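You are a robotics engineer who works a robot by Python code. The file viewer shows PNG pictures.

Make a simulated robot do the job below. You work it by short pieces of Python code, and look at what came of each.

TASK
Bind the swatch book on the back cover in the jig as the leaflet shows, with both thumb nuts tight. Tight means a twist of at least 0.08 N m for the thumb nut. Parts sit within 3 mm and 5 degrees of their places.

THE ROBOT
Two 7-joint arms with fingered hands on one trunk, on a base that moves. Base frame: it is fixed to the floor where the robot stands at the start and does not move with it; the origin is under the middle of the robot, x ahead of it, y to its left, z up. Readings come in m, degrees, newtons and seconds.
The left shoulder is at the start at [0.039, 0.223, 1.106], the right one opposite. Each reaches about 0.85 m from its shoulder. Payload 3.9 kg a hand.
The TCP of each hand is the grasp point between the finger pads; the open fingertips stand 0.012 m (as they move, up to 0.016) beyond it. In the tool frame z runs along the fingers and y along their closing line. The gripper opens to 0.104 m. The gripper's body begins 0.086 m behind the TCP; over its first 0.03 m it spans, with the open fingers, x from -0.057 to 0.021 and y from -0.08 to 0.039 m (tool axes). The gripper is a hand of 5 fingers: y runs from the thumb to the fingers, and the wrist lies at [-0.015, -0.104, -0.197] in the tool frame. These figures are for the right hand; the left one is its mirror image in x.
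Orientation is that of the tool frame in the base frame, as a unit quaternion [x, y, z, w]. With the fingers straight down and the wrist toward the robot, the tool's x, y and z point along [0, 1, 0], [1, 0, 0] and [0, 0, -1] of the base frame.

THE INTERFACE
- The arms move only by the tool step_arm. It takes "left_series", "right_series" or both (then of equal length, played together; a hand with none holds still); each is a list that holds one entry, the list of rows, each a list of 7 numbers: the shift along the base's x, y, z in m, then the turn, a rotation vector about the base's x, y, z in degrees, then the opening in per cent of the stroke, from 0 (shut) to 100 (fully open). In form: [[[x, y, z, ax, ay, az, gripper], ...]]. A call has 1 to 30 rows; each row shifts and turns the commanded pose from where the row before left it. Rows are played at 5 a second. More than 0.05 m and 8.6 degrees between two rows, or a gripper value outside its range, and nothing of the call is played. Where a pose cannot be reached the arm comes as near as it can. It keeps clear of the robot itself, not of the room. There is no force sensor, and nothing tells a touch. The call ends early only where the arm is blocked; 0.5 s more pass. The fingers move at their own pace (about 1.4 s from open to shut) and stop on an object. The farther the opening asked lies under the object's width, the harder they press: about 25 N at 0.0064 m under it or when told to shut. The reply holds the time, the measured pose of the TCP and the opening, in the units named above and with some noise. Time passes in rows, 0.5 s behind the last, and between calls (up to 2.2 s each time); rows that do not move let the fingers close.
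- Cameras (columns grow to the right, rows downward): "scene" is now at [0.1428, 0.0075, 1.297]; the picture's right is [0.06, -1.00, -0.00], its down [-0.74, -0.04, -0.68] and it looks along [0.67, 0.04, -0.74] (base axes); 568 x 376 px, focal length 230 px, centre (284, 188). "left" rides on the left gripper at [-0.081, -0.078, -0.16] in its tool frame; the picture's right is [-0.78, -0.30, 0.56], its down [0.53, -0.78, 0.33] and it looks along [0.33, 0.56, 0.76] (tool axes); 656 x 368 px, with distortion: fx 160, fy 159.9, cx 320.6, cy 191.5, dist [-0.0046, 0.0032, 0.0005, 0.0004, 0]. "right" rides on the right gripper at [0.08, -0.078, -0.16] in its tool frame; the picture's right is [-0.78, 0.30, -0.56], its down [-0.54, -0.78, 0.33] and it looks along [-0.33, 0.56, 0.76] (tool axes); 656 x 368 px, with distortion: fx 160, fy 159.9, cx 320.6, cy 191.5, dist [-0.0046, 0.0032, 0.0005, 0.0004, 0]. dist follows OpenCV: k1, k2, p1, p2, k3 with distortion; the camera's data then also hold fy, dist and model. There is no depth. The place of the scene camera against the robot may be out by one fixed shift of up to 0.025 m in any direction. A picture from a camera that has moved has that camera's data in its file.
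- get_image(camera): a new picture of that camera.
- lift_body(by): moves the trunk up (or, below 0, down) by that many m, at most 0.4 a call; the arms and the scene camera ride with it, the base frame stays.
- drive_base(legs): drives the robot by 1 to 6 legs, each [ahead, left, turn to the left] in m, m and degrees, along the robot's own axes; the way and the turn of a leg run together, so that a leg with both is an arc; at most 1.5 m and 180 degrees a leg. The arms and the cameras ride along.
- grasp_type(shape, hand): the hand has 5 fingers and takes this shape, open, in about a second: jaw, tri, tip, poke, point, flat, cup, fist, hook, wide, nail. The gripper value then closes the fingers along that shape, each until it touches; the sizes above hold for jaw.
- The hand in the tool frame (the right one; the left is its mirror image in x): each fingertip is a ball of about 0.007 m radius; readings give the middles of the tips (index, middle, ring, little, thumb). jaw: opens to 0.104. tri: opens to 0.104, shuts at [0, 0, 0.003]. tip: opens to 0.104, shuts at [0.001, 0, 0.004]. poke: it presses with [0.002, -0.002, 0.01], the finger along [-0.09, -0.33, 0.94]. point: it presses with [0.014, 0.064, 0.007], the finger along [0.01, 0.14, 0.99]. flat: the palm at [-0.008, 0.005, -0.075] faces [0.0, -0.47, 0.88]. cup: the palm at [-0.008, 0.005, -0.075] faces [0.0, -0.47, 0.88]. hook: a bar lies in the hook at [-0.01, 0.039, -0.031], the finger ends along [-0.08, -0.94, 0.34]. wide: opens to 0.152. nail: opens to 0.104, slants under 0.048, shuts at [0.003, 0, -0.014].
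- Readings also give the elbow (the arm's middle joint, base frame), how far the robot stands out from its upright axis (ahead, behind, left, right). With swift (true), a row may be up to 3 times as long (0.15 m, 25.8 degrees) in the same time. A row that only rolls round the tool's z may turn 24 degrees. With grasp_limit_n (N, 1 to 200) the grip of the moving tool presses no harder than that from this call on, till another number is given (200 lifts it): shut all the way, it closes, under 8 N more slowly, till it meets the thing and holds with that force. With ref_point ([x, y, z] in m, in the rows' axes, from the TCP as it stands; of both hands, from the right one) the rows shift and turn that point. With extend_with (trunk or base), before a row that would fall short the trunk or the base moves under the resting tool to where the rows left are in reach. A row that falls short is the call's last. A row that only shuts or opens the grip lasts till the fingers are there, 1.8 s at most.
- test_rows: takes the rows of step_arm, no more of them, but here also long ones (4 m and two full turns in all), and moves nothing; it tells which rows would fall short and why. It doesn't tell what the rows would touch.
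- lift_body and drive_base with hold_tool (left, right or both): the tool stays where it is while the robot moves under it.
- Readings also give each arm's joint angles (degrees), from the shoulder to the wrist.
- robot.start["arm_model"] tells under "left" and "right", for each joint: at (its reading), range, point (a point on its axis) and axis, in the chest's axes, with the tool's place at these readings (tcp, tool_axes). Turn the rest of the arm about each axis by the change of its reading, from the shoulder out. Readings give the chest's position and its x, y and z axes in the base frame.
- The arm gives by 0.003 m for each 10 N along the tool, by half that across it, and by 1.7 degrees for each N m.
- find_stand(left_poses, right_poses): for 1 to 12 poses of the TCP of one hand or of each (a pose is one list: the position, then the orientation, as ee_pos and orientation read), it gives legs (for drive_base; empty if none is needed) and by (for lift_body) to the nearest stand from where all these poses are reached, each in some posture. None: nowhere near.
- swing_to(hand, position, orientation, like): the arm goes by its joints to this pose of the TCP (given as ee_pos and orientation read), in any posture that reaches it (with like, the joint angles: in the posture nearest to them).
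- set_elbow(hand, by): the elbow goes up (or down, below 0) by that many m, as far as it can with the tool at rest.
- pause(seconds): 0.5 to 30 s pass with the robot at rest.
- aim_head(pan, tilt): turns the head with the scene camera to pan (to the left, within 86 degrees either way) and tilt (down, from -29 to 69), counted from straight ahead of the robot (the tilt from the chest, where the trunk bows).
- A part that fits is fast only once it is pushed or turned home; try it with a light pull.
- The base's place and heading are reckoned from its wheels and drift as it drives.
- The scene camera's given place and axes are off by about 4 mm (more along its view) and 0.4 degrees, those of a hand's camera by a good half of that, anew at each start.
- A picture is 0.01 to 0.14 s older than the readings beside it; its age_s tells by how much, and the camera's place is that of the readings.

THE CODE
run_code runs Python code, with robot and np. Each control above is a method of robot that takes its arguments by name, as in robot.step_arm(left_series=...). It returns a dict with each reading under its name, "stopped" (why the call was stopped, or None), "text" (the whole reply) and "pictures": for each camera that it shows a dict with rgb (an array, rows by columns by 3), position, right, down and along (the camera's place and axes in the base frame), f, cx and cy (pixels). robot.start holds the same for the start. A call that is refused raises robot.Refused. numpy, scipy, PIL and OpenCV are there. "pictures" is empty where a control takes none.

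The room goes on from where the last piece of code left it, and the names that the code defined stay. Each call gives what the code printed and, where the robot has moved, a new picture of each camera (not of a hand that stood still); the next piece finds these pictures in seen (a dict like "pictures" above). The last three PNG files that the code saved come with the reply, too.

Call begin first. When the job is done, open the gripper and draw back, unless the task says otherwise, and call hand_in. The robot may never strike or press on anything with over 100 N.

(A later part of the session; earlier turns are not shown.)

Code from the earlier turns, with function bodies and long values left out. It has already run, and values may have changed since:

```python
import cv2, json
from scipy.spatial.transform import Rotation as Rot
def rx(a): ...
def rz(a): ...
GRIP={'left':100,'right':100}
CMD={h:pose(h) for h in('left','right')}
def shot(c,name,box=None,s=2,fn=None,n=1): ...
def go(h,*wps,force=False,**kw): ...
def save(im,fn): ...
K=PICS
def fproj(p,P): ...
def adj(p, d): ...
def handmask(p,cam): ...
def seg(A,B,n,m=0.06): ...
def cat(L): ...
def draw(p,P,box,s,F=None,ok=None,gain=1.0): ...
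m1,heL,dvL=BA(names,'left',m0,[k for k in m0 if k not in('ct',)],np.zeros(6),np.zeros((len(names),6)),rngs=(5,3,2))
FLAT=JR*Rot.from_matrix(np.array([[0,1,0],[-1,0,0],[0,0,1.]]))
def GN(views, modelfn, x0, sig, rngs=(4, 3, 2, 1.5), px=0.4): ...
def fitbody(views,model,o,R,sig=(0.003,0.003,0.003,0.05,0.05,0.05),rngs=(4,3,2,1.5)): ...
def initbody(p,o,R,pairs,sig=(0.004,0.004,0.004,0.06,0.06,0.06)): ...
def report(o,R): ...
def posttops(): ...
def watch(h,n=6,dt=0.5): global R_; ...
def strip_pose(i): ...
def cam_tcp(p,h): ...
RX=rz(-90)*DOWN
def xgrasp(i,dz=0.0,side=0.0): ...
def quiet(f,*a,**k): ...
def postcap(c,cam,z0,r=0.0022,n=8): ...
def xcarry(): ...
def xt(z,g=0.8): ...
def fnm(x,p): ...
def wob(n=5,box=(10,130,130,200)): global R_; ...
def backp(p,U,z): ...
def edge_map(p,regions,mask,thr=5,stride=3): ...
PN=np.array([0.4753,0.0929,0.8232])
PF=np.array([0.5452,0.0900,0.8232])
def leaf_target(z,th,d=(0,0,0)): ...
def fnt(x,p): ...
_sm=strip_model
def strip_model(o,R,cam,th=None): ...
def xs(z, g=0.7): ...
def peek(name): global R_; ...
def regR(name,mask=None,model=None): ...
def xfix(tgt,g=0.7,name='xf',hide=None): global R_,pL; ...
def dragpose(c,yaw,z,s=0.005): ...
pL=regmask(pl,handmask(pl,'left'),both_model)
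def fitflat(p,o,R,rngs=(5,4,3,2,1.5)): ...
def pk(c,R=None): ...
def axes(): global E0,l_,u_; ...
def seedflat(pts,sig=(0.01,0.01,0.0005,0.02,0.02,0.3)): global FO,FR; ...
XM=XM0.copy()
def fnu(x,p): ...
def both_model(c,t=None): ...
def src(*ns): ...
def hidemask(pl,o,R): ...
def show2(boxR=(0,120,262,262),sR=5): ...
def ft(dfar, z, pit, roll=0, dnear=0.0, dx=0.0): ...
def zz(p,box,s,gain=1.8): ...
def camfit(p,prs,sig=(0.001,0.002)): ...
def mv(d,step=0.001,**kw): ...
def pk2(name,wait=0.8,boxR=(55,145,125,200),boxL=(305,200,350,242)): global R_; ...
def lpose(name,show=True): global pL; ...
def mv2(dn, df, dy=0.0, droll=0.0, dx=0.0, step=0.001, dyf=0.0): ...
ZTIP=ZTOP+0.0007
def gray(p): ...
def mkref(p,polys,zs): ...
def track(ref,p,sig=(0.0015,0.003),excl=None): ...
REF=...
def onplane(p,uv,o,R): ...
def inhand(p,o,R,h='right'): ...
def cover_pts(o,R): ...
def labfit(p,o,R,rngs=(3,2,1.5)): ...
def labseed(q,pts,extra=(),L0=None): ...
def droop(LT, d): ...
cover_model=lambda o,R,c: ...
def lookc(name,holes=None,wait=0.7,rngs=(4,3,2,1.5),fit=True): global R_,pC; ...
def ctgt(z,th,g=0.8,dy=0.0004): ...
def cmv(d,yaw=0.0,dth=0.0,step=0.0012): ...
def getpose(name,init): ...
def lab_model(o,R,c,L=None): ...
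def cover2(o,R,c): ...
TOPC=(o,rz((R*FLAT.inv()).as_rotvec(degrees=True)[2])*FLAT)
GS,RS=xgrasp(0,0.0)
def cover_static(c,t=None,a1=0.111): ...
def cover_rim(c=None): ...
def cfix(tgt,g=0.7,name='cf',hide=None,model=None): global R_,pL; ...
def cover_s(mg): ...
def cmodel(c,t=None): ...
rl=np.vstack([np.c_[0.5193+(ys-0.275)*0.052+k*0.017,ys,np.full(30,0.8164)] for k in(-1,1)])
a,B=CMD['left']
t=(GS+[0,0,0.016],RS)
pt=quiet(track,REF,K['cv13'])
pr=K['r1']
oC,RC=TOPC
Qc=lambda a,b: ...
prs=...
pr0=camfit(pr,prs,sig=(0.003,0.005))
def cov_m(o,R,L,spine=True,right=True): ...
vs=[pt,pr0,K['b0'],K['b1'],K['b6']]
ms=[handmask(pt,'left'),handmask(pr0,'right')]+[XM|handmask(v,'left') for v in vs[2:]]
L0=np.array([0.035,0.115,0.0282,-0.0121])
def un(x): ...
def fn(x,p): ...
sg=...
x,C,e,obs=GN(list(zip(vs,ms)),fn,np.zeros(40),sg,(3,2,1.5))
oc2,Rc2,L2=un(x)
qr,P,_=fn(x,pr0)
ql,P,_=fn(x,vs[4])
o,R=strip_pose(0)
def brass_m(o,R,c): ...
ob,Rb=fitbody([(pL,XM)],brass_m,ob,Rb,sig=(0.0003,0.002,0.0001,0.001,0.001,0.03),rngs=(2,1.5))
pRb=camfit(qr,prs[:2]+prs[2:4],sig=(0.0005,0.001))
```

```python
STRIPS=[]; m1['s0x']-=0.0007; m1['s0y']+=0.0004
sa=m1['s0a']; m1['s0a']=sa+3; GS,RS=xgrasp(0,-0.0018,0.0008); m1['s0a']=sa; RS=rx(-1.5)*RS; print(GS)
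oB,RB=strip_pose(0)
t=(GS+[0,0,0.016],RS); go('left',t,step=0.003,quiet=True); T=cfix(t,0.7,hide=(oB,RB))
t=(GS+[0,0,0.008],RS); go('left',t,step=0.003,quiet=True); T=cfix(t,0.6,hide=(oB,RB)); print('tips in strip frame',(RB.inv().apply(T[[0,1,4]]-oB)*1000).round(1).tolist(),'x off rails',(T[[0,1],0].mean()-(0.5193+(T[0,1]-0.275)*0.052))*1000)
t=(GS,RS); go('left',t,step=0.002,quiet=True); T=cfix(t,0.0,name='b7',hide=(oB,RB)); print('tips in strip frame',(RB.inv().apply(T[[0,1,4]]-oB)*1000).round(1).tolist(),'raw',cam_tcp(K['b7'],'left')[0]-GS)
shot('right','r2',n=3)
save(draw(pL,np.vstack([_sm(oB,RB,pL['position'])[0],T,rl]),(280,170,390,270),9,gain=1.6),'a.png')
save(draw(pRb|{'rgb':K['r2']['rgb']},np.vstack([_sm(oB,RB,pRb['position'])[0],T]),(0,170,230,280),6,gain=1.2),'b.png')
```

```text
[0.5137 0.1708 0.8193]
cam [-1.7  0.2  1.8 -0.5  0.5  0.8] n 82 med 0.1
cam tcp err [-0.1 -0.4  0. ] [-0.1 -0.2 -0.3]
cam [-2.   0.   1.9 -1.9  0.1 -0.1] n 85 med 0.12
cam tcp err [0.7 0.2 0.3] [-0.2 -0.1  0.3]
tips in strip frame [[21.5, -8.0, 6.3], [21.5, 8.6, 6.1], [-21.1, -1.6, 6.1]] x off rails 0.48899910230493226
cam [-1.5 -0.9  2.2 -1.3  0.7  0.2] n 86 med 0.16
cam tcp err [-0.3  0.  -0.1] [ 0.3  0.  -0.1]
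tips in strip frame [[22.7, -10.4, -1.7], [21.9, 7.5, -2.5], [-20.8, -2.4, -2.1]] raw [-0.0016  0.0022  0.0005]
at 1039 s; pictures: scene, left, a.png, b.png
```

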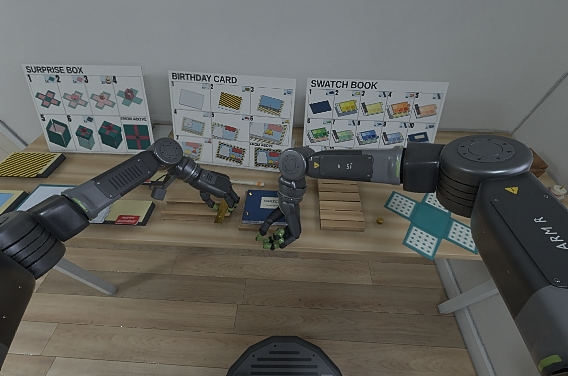

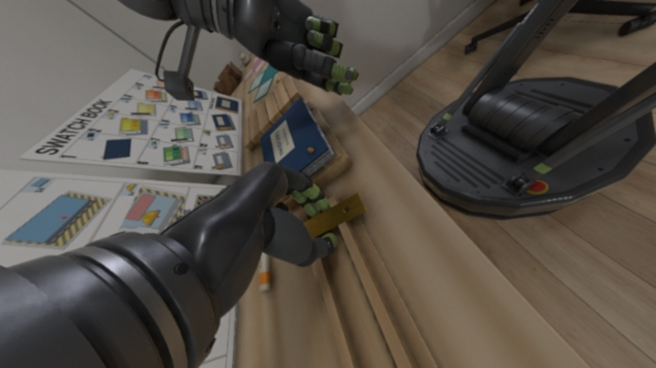

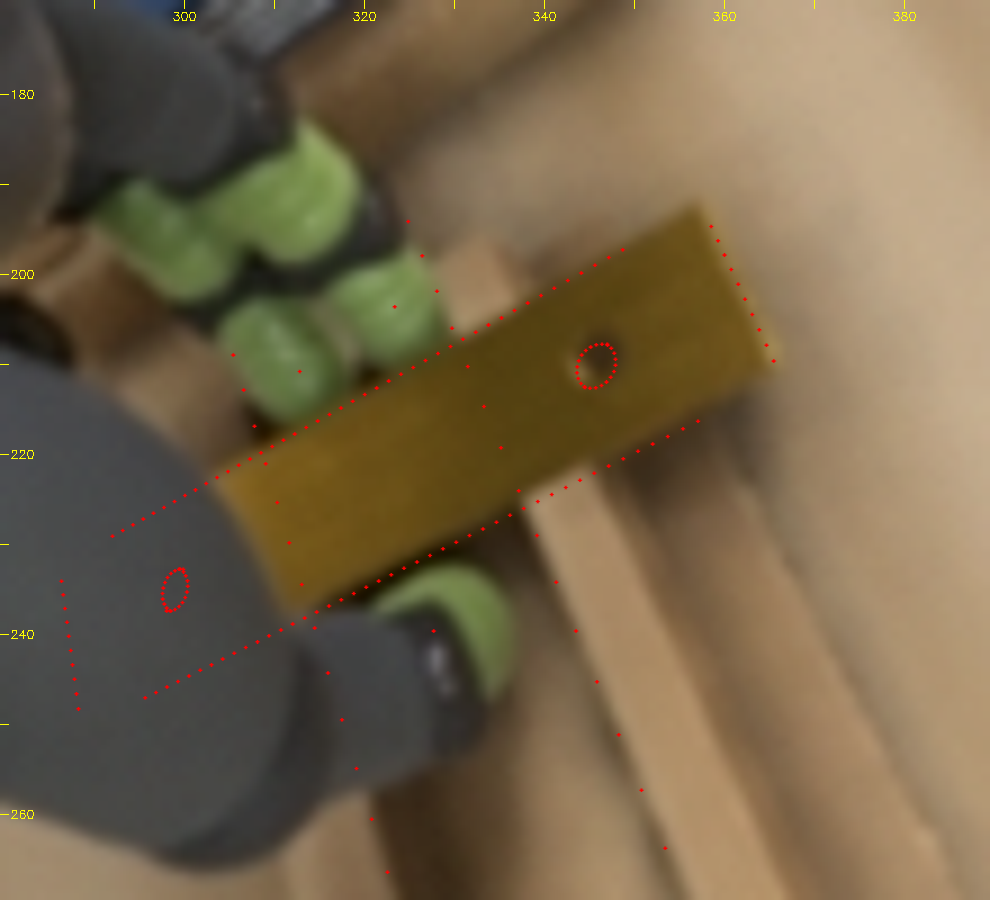

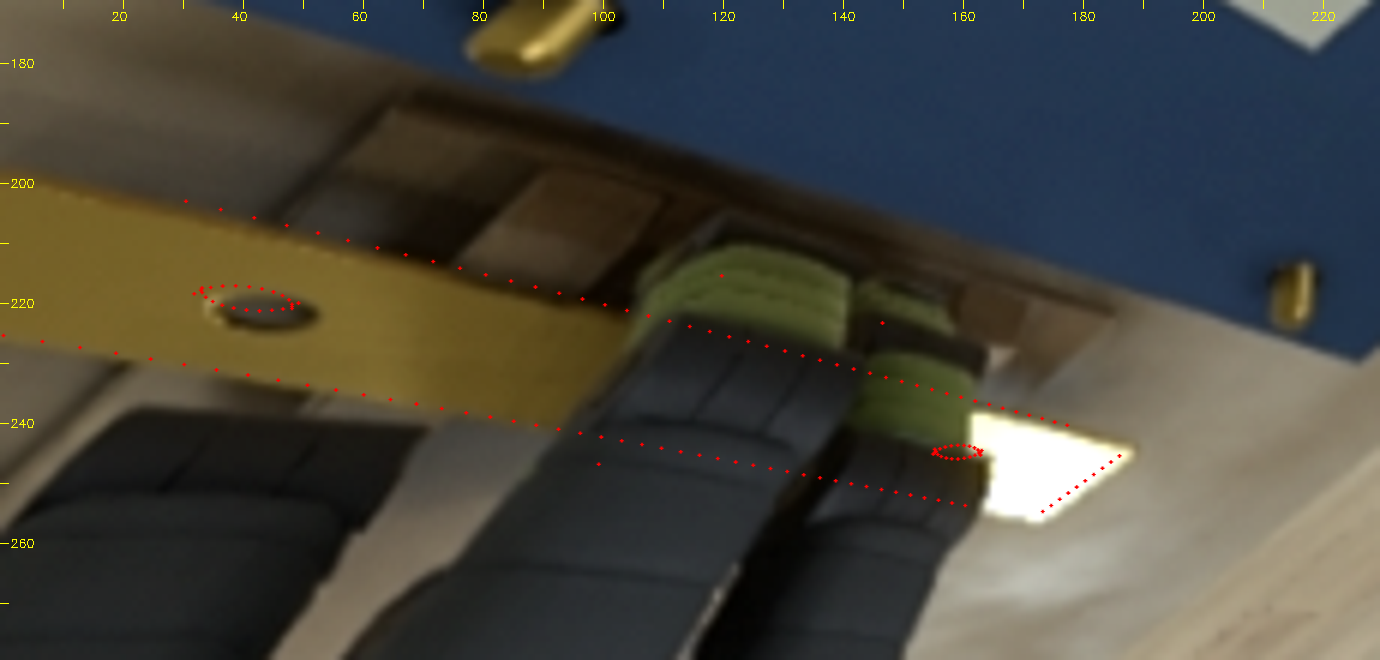

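```python
go('left',(None,None,19),grasp_limit_n=4.0,quiet=True); watch('left',3)
T=cfix((GS,RS),0.0,name='b8',hide=(oB,RB)); p0=pL; shot('right','r3',n=3)
a,B=CMD['left']; go('left',(a+[0,0,0.005],B),step=0.0015,quiet=True); watch('left',4)
T=cfix((GS+[0,0,0.005],RS),0.0,name='b9',hide=(oB+[0,0,0.005],RB)); shot('right','r4',n=3)
save(np.hstack([zz(K['b8'],(295,185,375,250),8.5,1.6),zz(K['b9'],(295,185,375,250),8.5,1.6)]),'a.png')
save(np.vstack([zz(K['r3'],(0,190,210,270),6,1.2),zz(K['r4'],(0,190,210,270),6,1.2)]),'b.png')
```

```text
[ -8.2  18.1   4.2   9.2  18.2   2.1  -0.4 -17.4   3.8] 0.0242
[ -8.5  18.4   4.6   9.3  17.7   2.5   0.1 -17.8   1.7] 0.0231
[ -8.9  16.8   4.3   9.3  17.7   2.5   1.  -18.    3.1] 0.0233
cam [-1.6 -0.9  2.2 -1.2  0.8  0.2] n 86 med 0.14
cam tcp err [-0.3 -0.1 -0.3] [ 0.3  0.  -0.1]
[ -8.9  16.8   4.3   9.7  18.6   4.1   1.  -18.    3.1] 0.0201
[ -8.9  16.8   4.3   9.7  18.6   4.1   1.  -18.    3.1] 0.0211
[ -8.2  15.8   3.    9.   16.9   4.1   0.2 -15.5   2.8] 0.0206
[ -9.1  17.2   4.2   9.   16.9   4.1   0.5 -17.1   3.1] 0.0186
cam [-1.8  0.3  2.1 -0.6  1.2  1.6] n 82 med 0.15
cam tcp err [-0.   0.3 -0.3] [ 0.3  0.  -0.2]
at 1047 s; pictures: scene, left, a.png, b.png
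```

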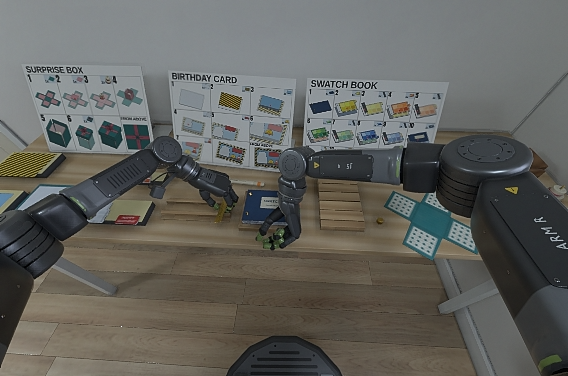

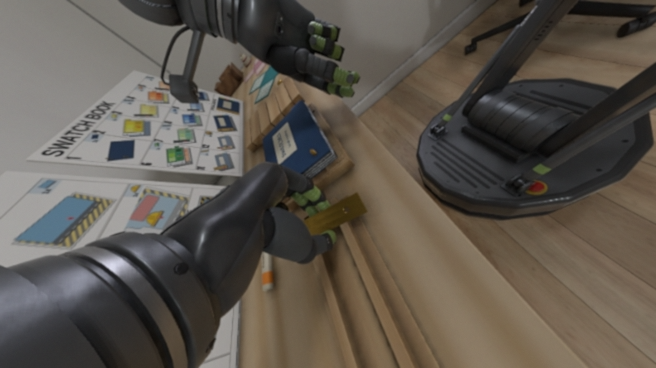

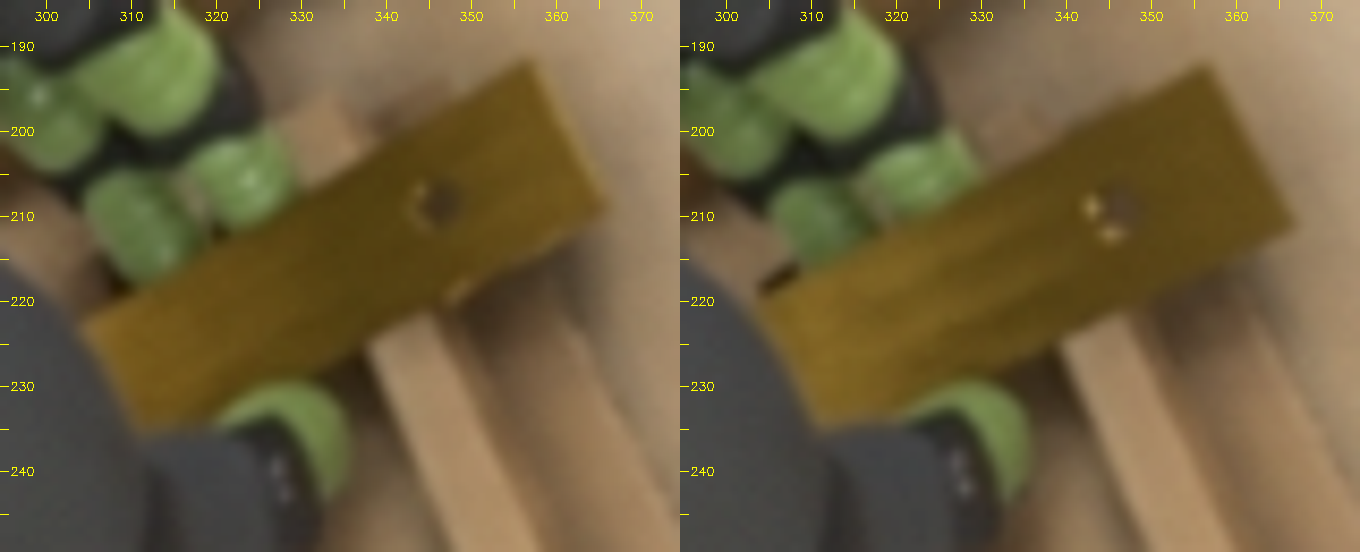

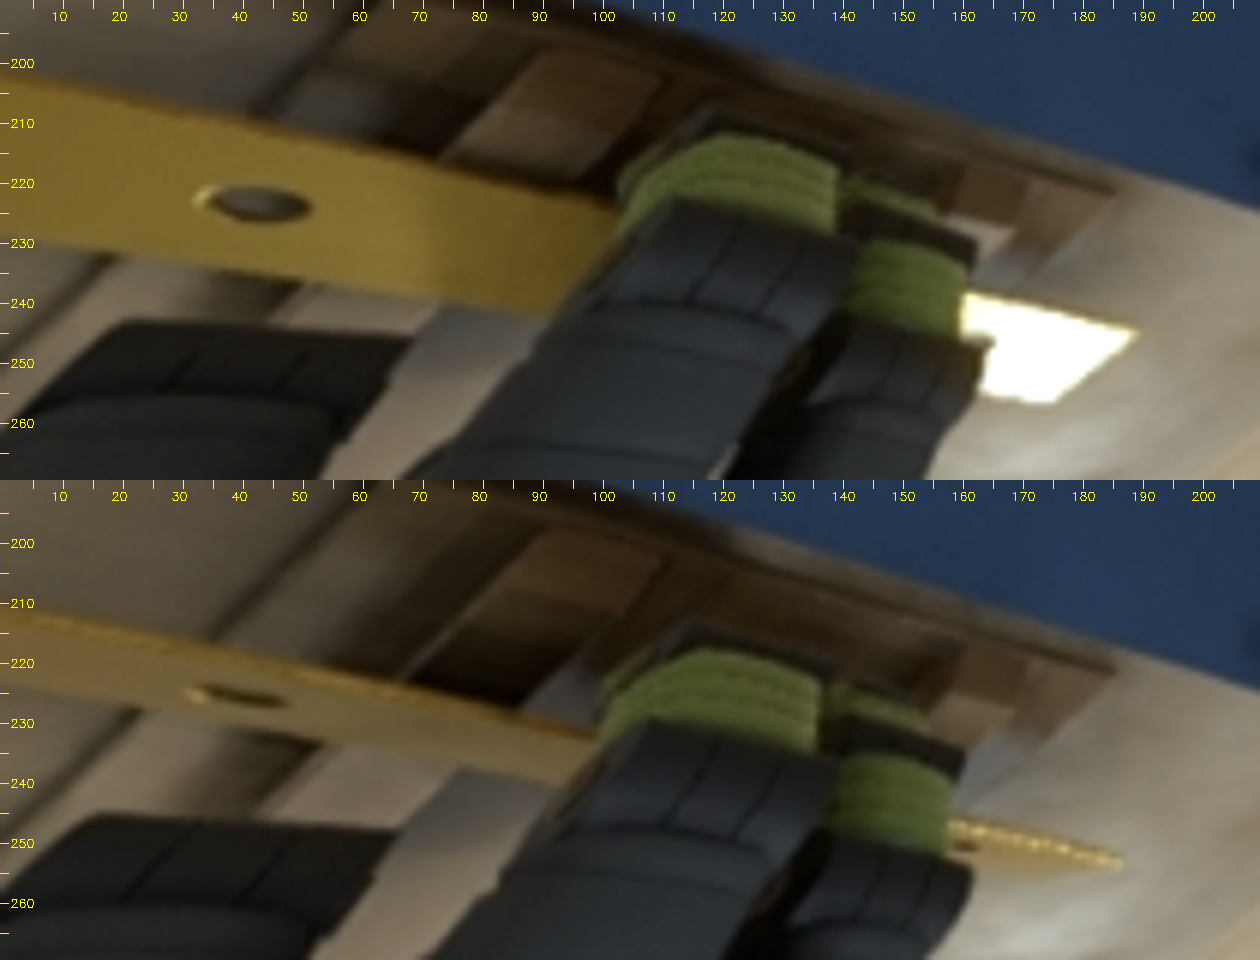

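```python
go('left',(GS+[0,0,0.0],RS),step=0.0015,quiet=True)
go('left',(GS,RS,27),quiet=True); R_=robot.pause(seconds=0.8)
t=(GS+[0,0,0.02],RS); go('left',t,step=0.003,quiet=True); T=cfix(t,0.0,name='b10',hide=(oB,RB)); shot('right','r5',n=3)
save(draw(pL,np.vstack([_sm(oB,RB,pL['position'])[0],rl]),(290,170,400,270),8,gain=1.6),'a.png')
save(zz(K['r5'],(0,170,230,280),6,1.2),'b.png')
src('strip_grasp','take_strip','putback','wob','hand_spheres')
print([k for k in K.keys()][:140])
```

```text
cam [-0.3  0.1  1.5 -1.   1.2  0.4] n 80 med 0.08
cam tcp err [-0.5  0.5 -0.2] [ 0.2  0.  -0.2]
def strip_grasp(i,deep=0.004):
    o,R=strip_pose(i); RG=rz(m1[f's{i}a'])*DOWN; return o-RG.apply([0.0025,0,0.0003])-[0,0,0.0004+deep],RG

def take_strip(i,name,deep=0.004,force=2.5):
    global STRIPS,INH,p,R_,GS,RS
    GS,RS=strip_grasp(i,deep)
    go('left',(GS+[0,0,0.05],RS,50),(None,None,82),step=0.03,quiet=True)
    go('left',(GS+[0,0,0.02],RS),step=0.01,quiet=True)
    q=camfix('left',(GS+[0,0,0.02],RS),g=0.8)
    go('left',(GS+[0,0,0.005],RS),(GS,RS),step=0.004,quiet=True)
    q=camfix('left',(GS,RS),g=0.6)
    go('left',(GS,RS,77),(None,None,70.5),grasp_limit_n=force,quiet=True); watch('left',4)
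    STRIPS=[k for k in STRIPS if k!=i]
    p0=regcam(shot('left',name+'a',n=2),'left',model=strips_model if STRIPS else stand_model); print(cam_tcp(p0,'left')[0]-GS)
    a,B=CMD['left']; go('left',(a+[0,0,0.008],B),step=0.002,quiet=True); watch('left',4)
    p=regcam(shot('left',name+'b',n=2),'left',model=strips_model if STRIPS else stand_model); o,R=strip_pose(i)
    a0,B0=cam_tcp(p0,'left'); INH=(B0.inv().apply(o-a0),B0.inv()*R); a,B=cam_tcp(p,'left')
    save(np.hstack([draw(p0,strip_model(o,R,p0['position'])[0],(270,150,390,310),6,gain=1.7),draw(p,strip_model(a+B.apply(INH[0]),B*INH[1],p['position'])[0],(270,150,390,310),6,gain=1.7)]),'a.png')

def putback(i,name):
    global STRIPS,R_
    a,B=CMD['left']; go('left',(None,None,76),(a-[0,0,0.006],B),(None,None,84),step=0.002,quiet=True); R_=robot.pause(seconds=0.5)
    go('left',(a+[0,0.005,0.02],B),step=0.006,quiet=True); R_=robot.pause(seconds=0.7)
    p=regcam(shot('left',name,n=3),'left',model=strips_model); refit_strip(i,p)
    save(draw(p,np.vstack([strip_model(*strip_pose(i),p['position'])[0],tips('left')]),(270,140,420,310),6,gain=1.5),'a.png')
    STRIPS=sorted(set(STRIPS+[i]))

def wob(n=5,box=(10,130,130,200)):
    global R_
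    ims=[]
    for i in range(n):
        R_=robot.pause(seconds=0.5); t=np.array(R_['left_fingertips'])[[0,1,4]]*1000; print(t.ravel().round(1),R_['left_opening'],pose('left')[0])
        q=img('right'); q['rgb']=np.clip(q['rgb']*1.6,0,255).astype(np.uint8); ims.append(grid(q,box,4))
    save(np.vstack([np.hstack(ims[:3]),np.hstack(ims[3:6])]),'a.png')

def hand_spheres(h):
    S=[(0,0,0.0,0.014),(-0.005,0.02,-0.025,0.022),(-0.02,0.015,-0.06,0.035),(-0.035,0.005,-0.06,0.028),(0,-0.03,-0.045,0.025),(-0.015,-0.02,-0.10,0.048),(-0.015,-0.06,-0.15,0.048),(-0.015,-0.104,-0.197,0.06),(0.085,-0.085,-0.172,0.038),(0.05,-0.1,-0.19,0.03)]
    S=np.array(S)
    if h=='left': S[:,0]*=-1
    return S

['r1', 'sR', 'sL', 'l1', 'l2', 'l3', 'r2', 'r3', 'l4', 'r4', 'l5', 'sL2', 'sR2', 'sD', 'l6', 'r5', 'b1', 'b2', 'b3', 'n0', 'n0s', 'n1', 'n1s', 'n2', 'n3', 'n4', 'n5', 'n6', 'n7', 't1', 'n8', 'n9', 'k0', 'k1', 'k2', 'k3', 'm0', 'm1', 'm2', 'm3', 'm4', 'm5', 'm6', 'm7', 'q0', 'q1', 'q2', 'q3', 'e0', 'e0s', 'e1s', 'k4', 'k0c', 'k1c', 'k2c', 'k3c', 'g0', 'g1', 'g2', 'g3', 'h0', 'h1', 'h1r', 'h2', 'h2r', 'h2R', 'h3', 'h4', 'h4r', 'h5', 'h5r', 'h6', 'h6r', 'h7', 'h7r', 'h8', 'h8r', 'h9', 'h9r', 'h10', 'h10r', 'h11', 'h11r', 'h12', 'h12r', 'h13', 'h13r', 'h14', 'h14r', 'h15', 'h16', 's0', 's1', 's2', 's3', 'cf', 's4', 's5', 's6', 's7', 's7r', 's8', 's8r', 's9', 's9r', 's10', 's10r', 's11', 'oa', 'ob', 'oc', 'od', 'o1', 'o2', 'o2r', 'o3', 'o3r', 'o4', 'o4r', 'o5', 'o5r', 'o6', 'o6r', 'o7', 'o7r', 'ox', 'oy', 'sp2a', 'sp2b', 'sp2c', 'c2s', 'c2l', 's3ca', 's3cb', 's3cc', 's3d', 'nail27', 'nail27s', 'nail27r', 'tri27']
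at 1053 s; pictures: scene, left, a.png, b.png
```

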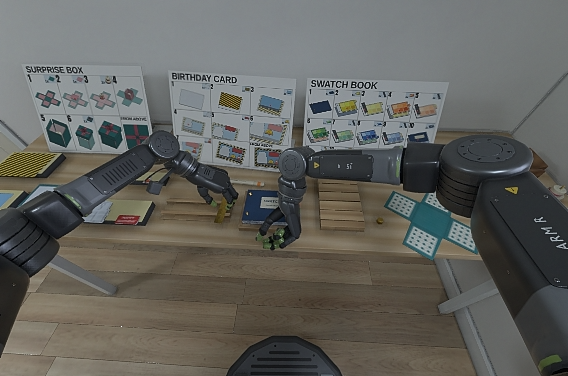

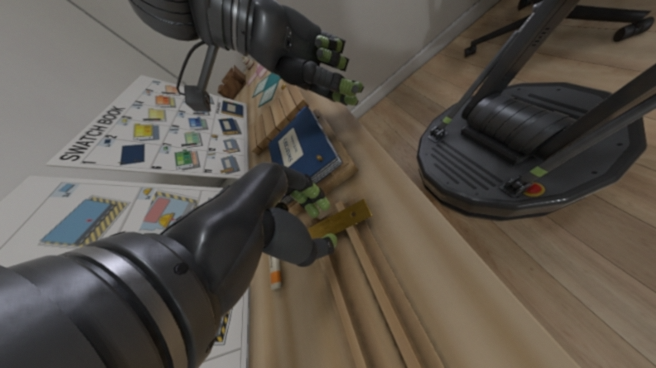

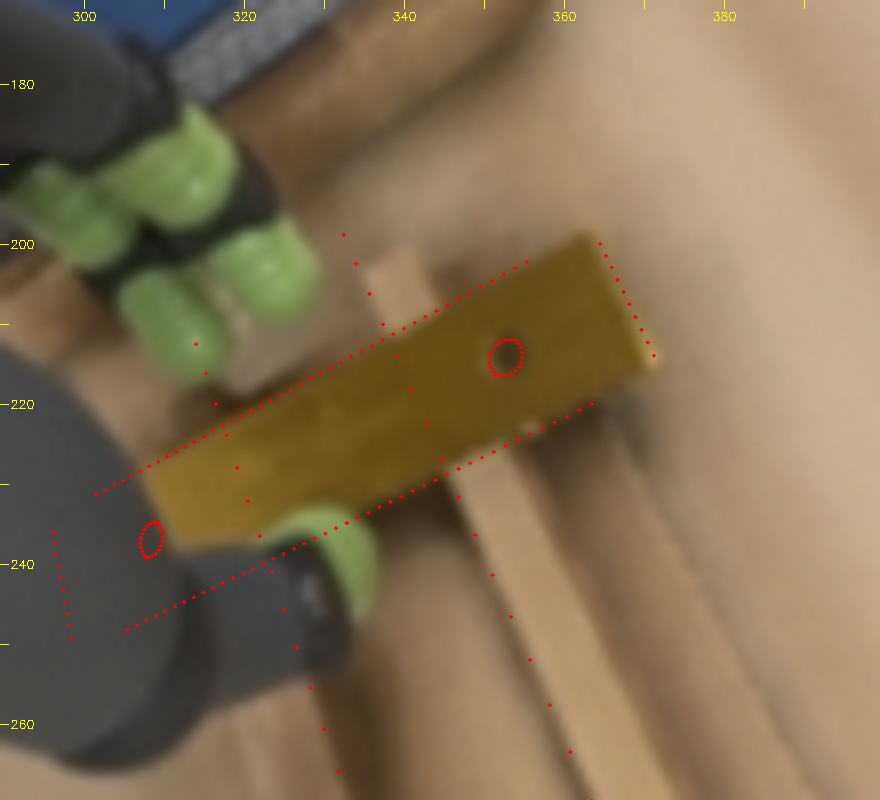

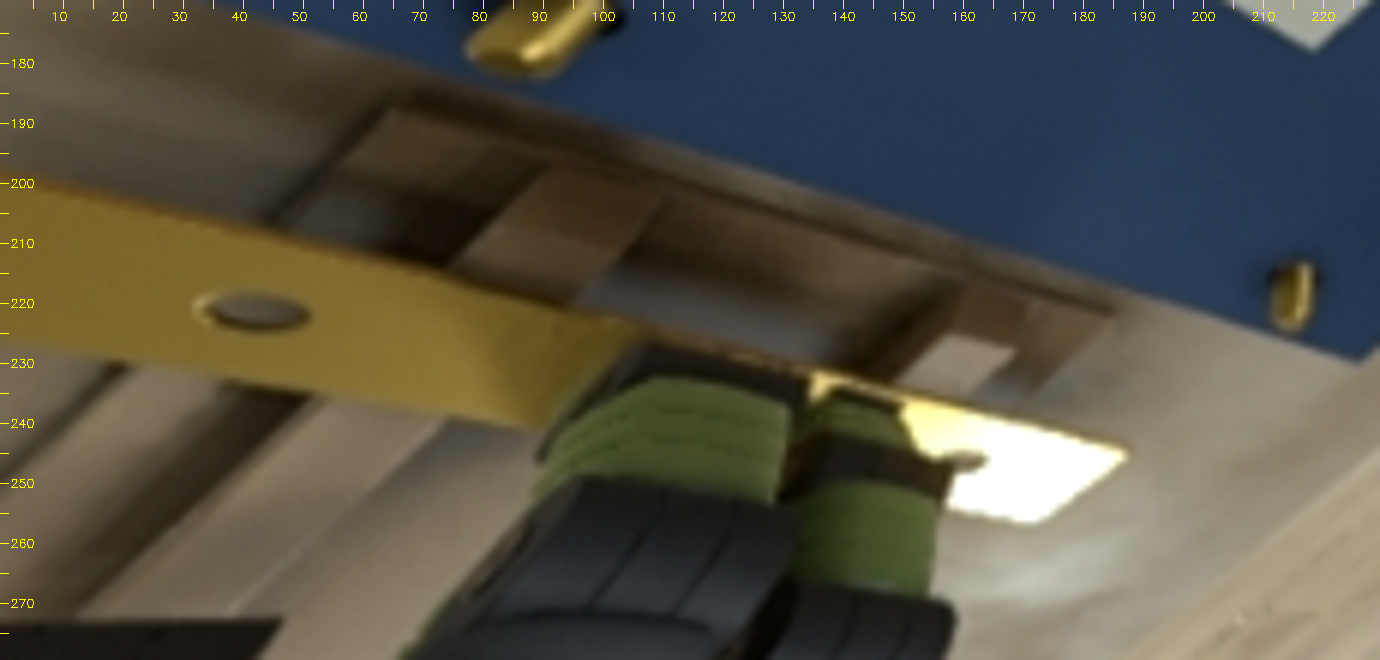

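```python
print([k for k in K.keys()][135:175])
save(np.hstack([zz(K['nail27'],(250,140,380,270),5,1.6),zz(K['tri27'],(250,140,380,270),5,1.6)]),'a.png')
save(zz(K['nail27r'],(0,0,656,368),2,1.3),'b.png')
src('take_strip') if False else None
import re
print(robot.start.keys())
```

```text
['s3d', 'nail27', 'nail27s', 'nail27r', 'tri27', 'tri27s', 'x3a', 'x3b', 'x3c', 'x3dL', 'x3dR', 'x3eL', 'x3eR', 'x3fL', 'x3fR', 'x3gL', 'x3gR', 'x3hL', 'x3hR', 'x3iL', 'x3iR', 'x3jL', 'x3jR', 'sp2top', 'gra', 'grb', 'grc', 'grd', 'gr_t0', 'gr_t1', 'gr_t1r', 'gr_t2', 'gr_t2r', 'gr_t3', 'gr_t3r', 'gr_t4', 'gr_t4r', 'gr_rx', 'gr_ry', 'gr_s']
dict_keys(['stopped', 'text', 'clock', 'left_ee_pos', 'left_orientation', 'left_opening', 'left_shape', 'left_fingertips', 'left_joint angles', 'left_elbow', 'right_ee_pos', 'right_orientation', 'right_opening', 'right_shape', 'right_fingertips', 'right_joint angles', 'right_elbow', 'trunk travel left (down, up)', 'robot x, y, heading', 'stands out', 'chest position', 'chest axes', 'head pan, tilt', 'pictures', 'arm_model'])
at 1053 s; pictures: a.png, b.png
```

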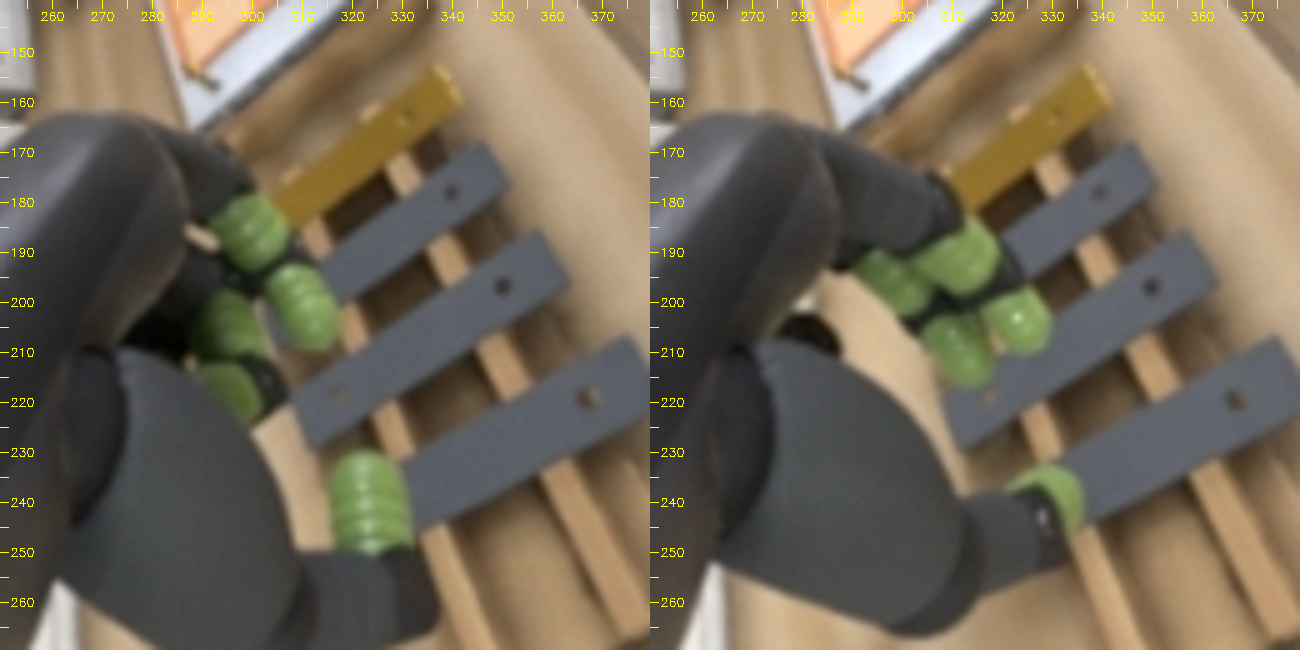

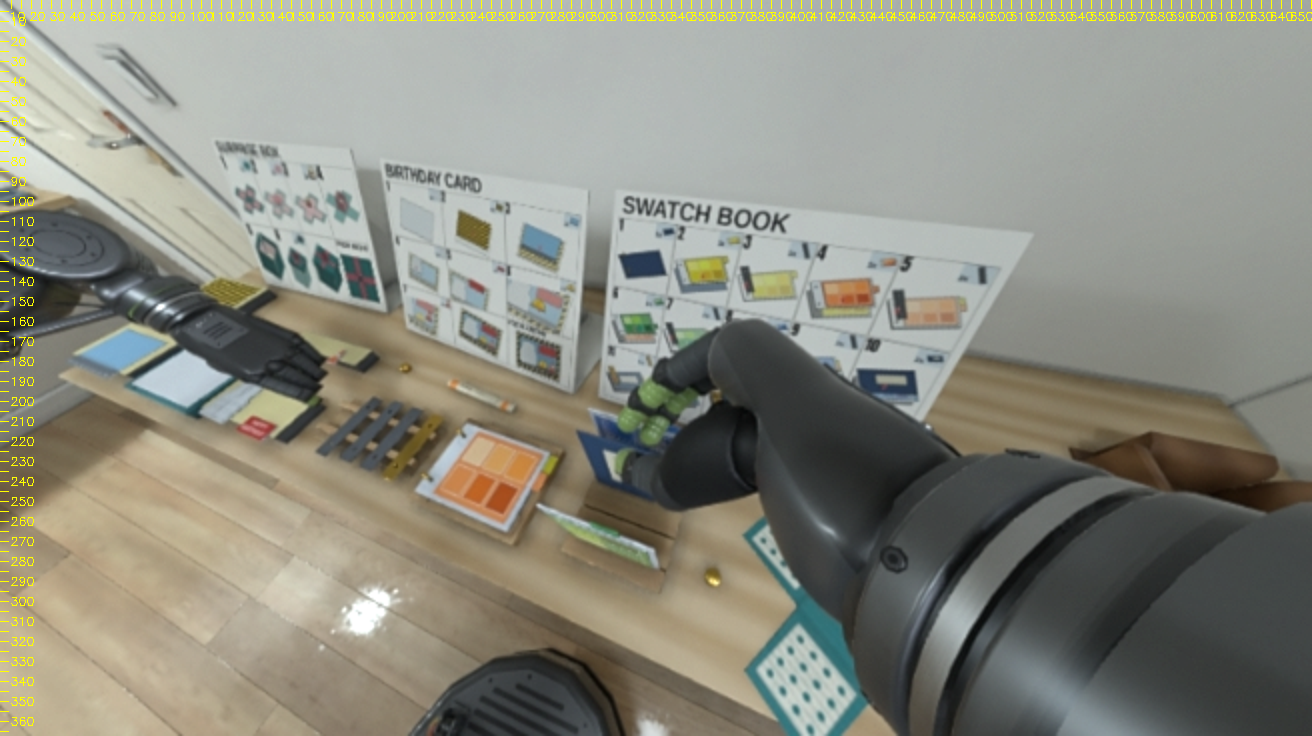

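```python
RSn=rz(-6.5)*RX
go('left',(np.array([0.515,0.185,0.885]),RSn,40),step=0.015,quiet=True)
R_=robot.grasp_type(shape='nail',hand='left'); print(R_['text'][:300]); GRIP['left']=100
NT={}
for g in(46,40,34,28,23,18):
    go('left',(None,None,g),quiet=True,grasp_limit_n=5); ts=[]
    for i in range(3): R_=robot.pause(seconds=0.5); ts.append(np.array(R_['left_fingertips']))
    NT[g]=np.mean(ts,0); print(g,R_['left_opening'],(NT[g][[0,4,1,2,3]]*1000).round(1).tolist())
    if g in(34,23): shot('left',f'nl{g}',n=2); shot('right',f'nr{g}',n=2)
save(np.hstack([zz(K['nl34'],(270,160,370,280),6,1.6),zz(K['nl23'],(270,160,370,280),6,1.6)]),'a.png')
save(np.hstack([zz(K['nr34'],(0,230,180,368),4,1.6),zz(K['nr23'],(0,230,180,368),4,1.6)]),'b.png')
```

```text
clock: 1054.6
left_ee_pos: [0.5101, 0.2395, 0.8843]
left_orientation: [0.989, 0.148, -0.001, 0.002]
left_opening: 0.1034
left_shape: nail
left_fingertips: [[-0.0005, 0.0579, 0.004], [0.0088, -0.0042, -0.0434], [0.0243, -0.0068, -0.0556], [0.0354, -0.0084, -0.0617], [-0.0005, -0.0588, 0.002]]
left_jo
46 0.0476 [[-1.1, 30.4, -13.7], [-0.6, -31.1, -14.4], [8.8, -4.3, -47.2], [25.3, -7.0, -55.1], [37.0, -7.6, -62.2]]
40 0.0415 [[-0.5, 27.6, -14.0], [-0.7, -29.6, -15.2], [8.8, -4.3, -47.2], [25.3, -7.0, -55.1], [35.4, -8.1, -62.7]]
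34 0.0359 [[-2.2, 24.8, -14.4], [-0.6, -25.0, -15.0], [8.8, -4.3, -47.2], [24.8, -7.0, -55.8], [37.7, -7.7, -62.1]]
28 0.0292 [[-1.5, 22.5, -14.3], [-2.3, -22.4, -15.4], [8.8, -4.3, -47.2], [25.0, -7.1, -55.2], [36.1, -7.5, -61.6]]
23 0.0249 [[-1.4, 20.4, -13.8], [-2.2, -18.9, -14.9], [8.8, -4.3, -47.2], [25.0, -7.1, -55.2], [37.2, -8.5, -61.7]]
18 0.0183 [[-2.4, 15.9, -12.7], [-1.9, -16.7, -15.1], [8.8, -4.3, -47.2], [25.6, -7.0, -55.3], [37.2, -8.5, -61.7]]
at 1072 s; pictures: scene, left, a.png, b.png
```

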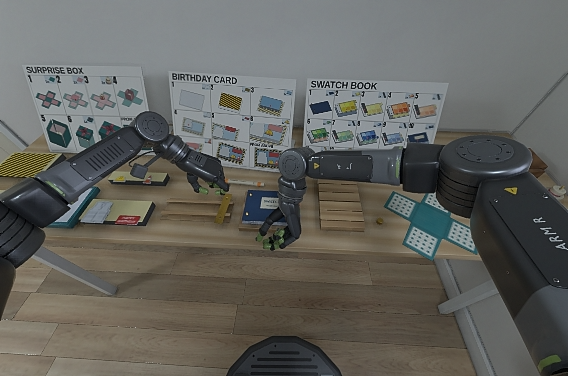

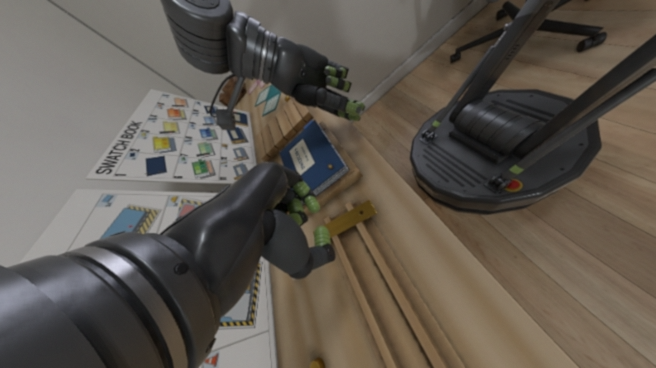

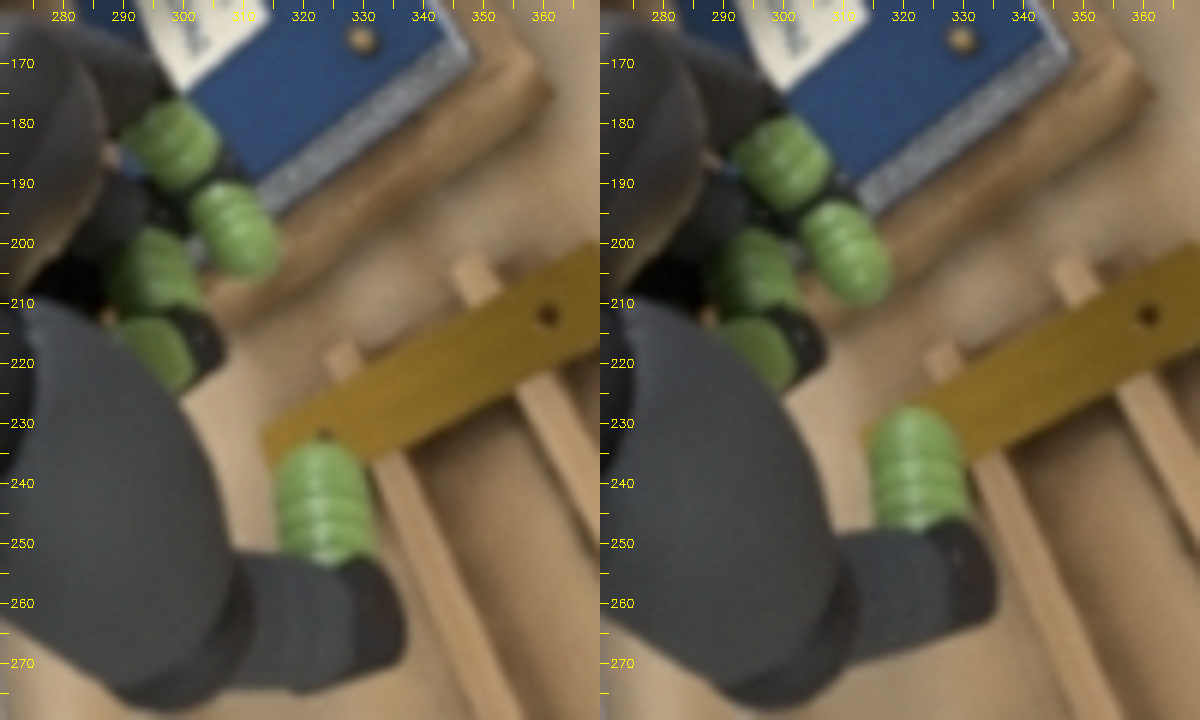

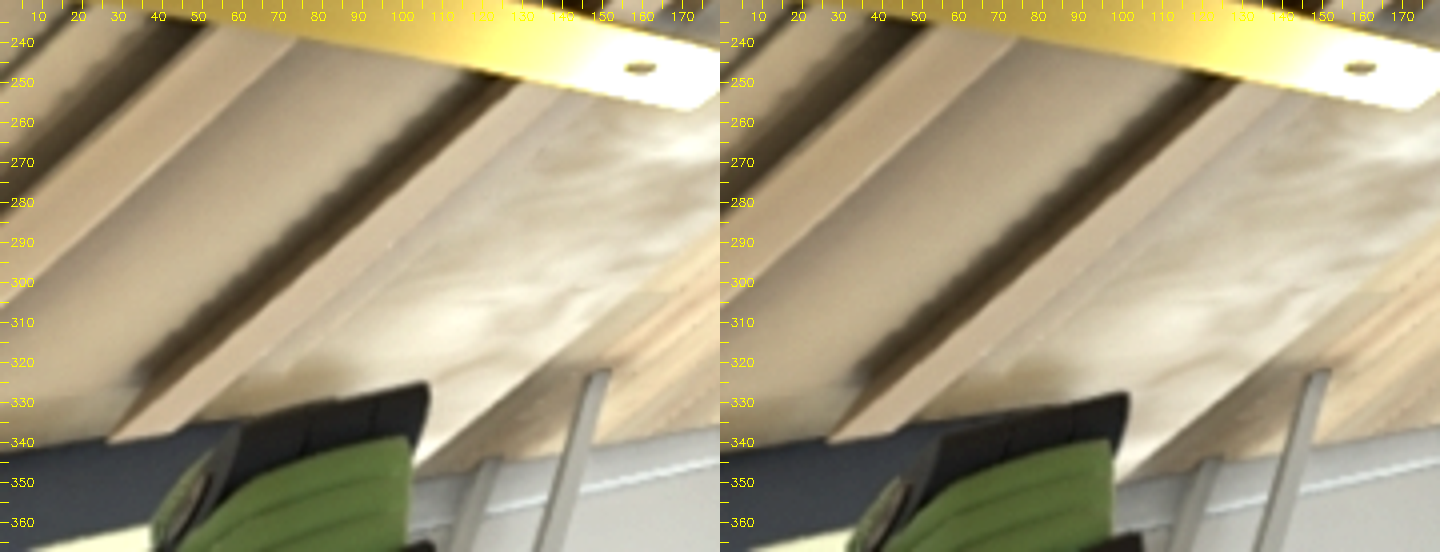

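```python
XMtri=XM.copy()
XMn=np.zeros((368,656),np.uint8)
for poly in([(270,155),(298,170),(308,180),(320,200),(320,214),(306,214),(310,226),(300,232),(270,232)],[(312,224),(332,222),(338,250),(340,275),(300,285),(295,245)]): cv2.fillPoly(XMn,[np.array(poly,np.int32)],1)
XM=XMn
oB=np.array([0.5152,0.1716,0.81795]); RGn=rz(m1['s0a'])*RX
GN_=oB+RGn.apply([0.0017,0,0]); GN_[2]=0.81795+0.006-0.0145; print(GN_)
go('left',(GN_+[0,0,0.04],RGn,36),step=0.01,quiet=True)
t=(GN_+[0,0,0.018],RGn); go('left',t,step=0.006,quiet=True); T=cfix(t,0.7,hide=(oB,RB))
t=(GN_+[0,0,0.008],RGn); go('left',t,step=0.003,quiet=True); T=cfix(t,0.6,hide=(oB,RB)); print('tips in strip frame',(RB.inv().apply(T[[0,4]]-oB)*1000).round(1).tolist())
t=(GN_,RGn); go('left',t,step=0.002,quiet=True); T=cfix(t,0.0,name='n10',hide=(oB,RB)); print('tips in strip frame',(RB.inv().apply(T[[0,4]]-oB)*1000).round(1).tolist(),'raw',cam_tcp(K['n10'],'left')[0]-GN_)
shot('right','nr10',n=3)
save(draw(pL,np.vstack([_sm(oB,RB,pL['position'])[0],T,rl]),(280,170,390,280),8,gain=1.6),'a.png')
save(zz(K['nr10'],(0,170,230,280),6,1.3),'b.png')
```

```text
[0.5169 0.1714 0.8095]
cam [-0.7  0.1  0.9 -0.8  1.2  1. ] n 94 med 0.12
cam tcp err [-0.5  0.8  0.2] [-0.   0.1  0.2]
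cam [-1.6 -1.   0.6 -1.  -0.3 -0.5] n 97 med 0.14
cam tcp err [-0.6 -0.   0.6] [-0.1  0.3 -0.2]
tips in strip frame [[26.6, -0.9, 14.1], [-25.6, 0.1, 14.8]]
cam [-1.4  0.8  1.1 -2.1  0.2 -0.2] n 99 med 0.12
cam tcp err [-0.3 -0.6  0.5] [ 0.5 -0.2 -0.2]
tips in strip frame [[27.3, -0.6, 5.7], [-24.9, 0.4, 6.9]] raw [-0.0023 -0.0003  0.0009]
at 1079 s; pictures: scene, left, a.png, b.png
```

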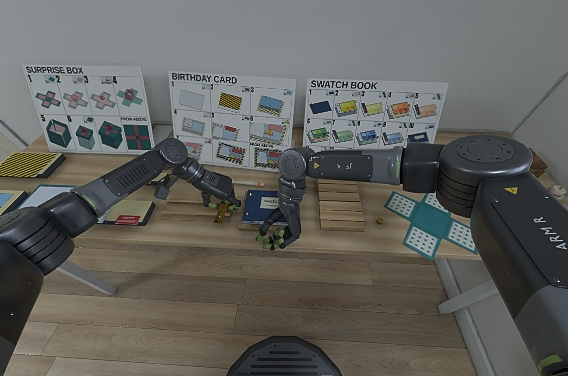

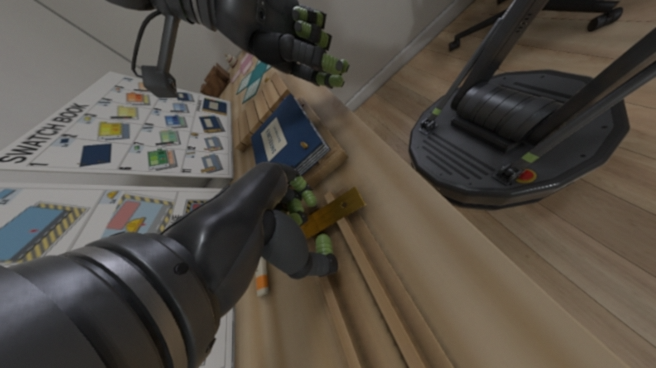

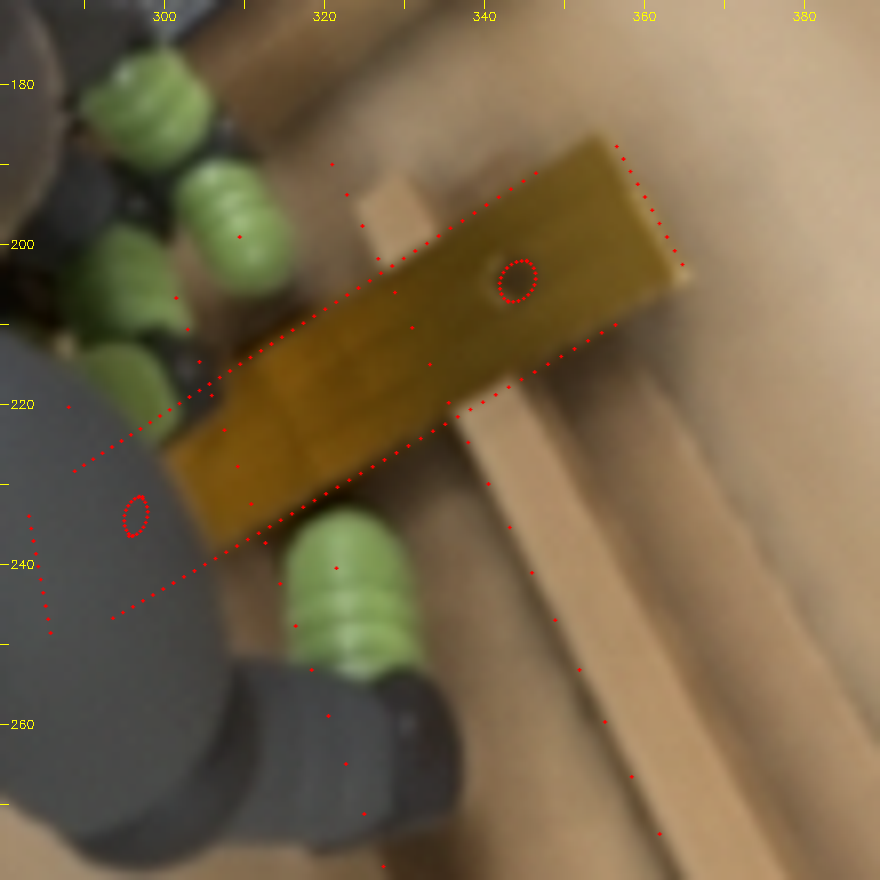

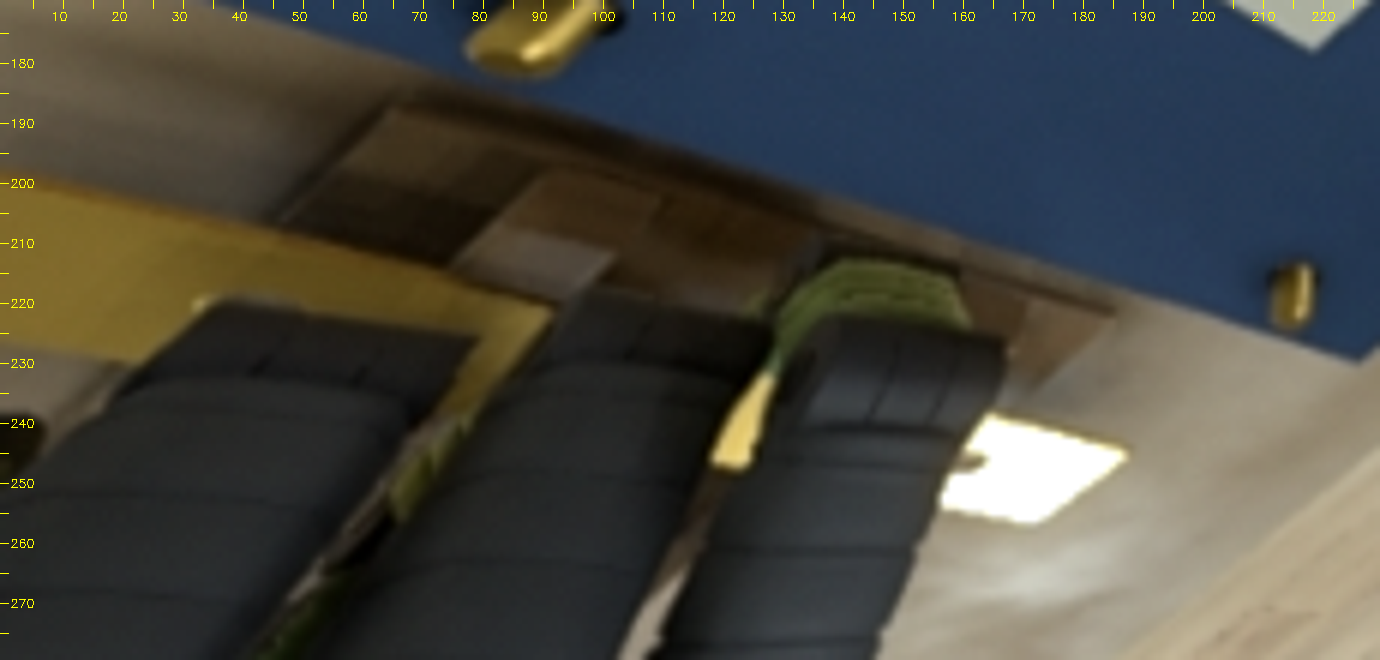

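```python
a,B=CMD['left']; go('left',(a+[0.0003,0.0006,-0.0008],B),quiet=True); R_=robot.pause(seconds=0.5)
go('left',(None,None,0),grasp_limit_n=5,quiet=True)
def watchn(n=3):
    global R_
    for i in range(n):
        R_=robot.pause(seconds=0.5); print((np.array(R_['left_fingertips'])[[0,4]]*1000).ravel().round(1),R_['left_opening'])
watchn(3)
T=cfix((GN_,RGn),0.0,name='n11',hide=(oB,RB)); print('tips in strip frame',(RB.inv().apply(T[[0,4]]-oB)*1000).round(1).tolist()); p0=pL
shot('right','nr11',n=3)
save(draw(pL,np.vstack([_sm(oB,RB,pL['position'])[0],T]),(280,170,390,280),8,gain=1.6),'a.png')
save(zz(K['nr11'],(0,170,230,280),6,1.3),'b.png')
```

```text
[ -3.2  16.  -12.6  -3.1 -18.  -15.4] 0.0173
[ -3.2  16.  -12.6  -3.1 -18.  -15.4] 0.0173
[ -3.2  16.  -12.6  -3.1 -18.  -15.4] 0.0173
cam [-0.9  1.3  1.9 -2.2  1.6  0.6] n 97 med 0.13
cam tcp err [0.5 1.  0.8] [ 0.5 -0.3 -0.2]
tips in strip frame [[15.1, -1.2, 4.7], [-18.9, -1.0, 7.9]]
at 1084 s; pictures: scene, left, a.png, b.png
```

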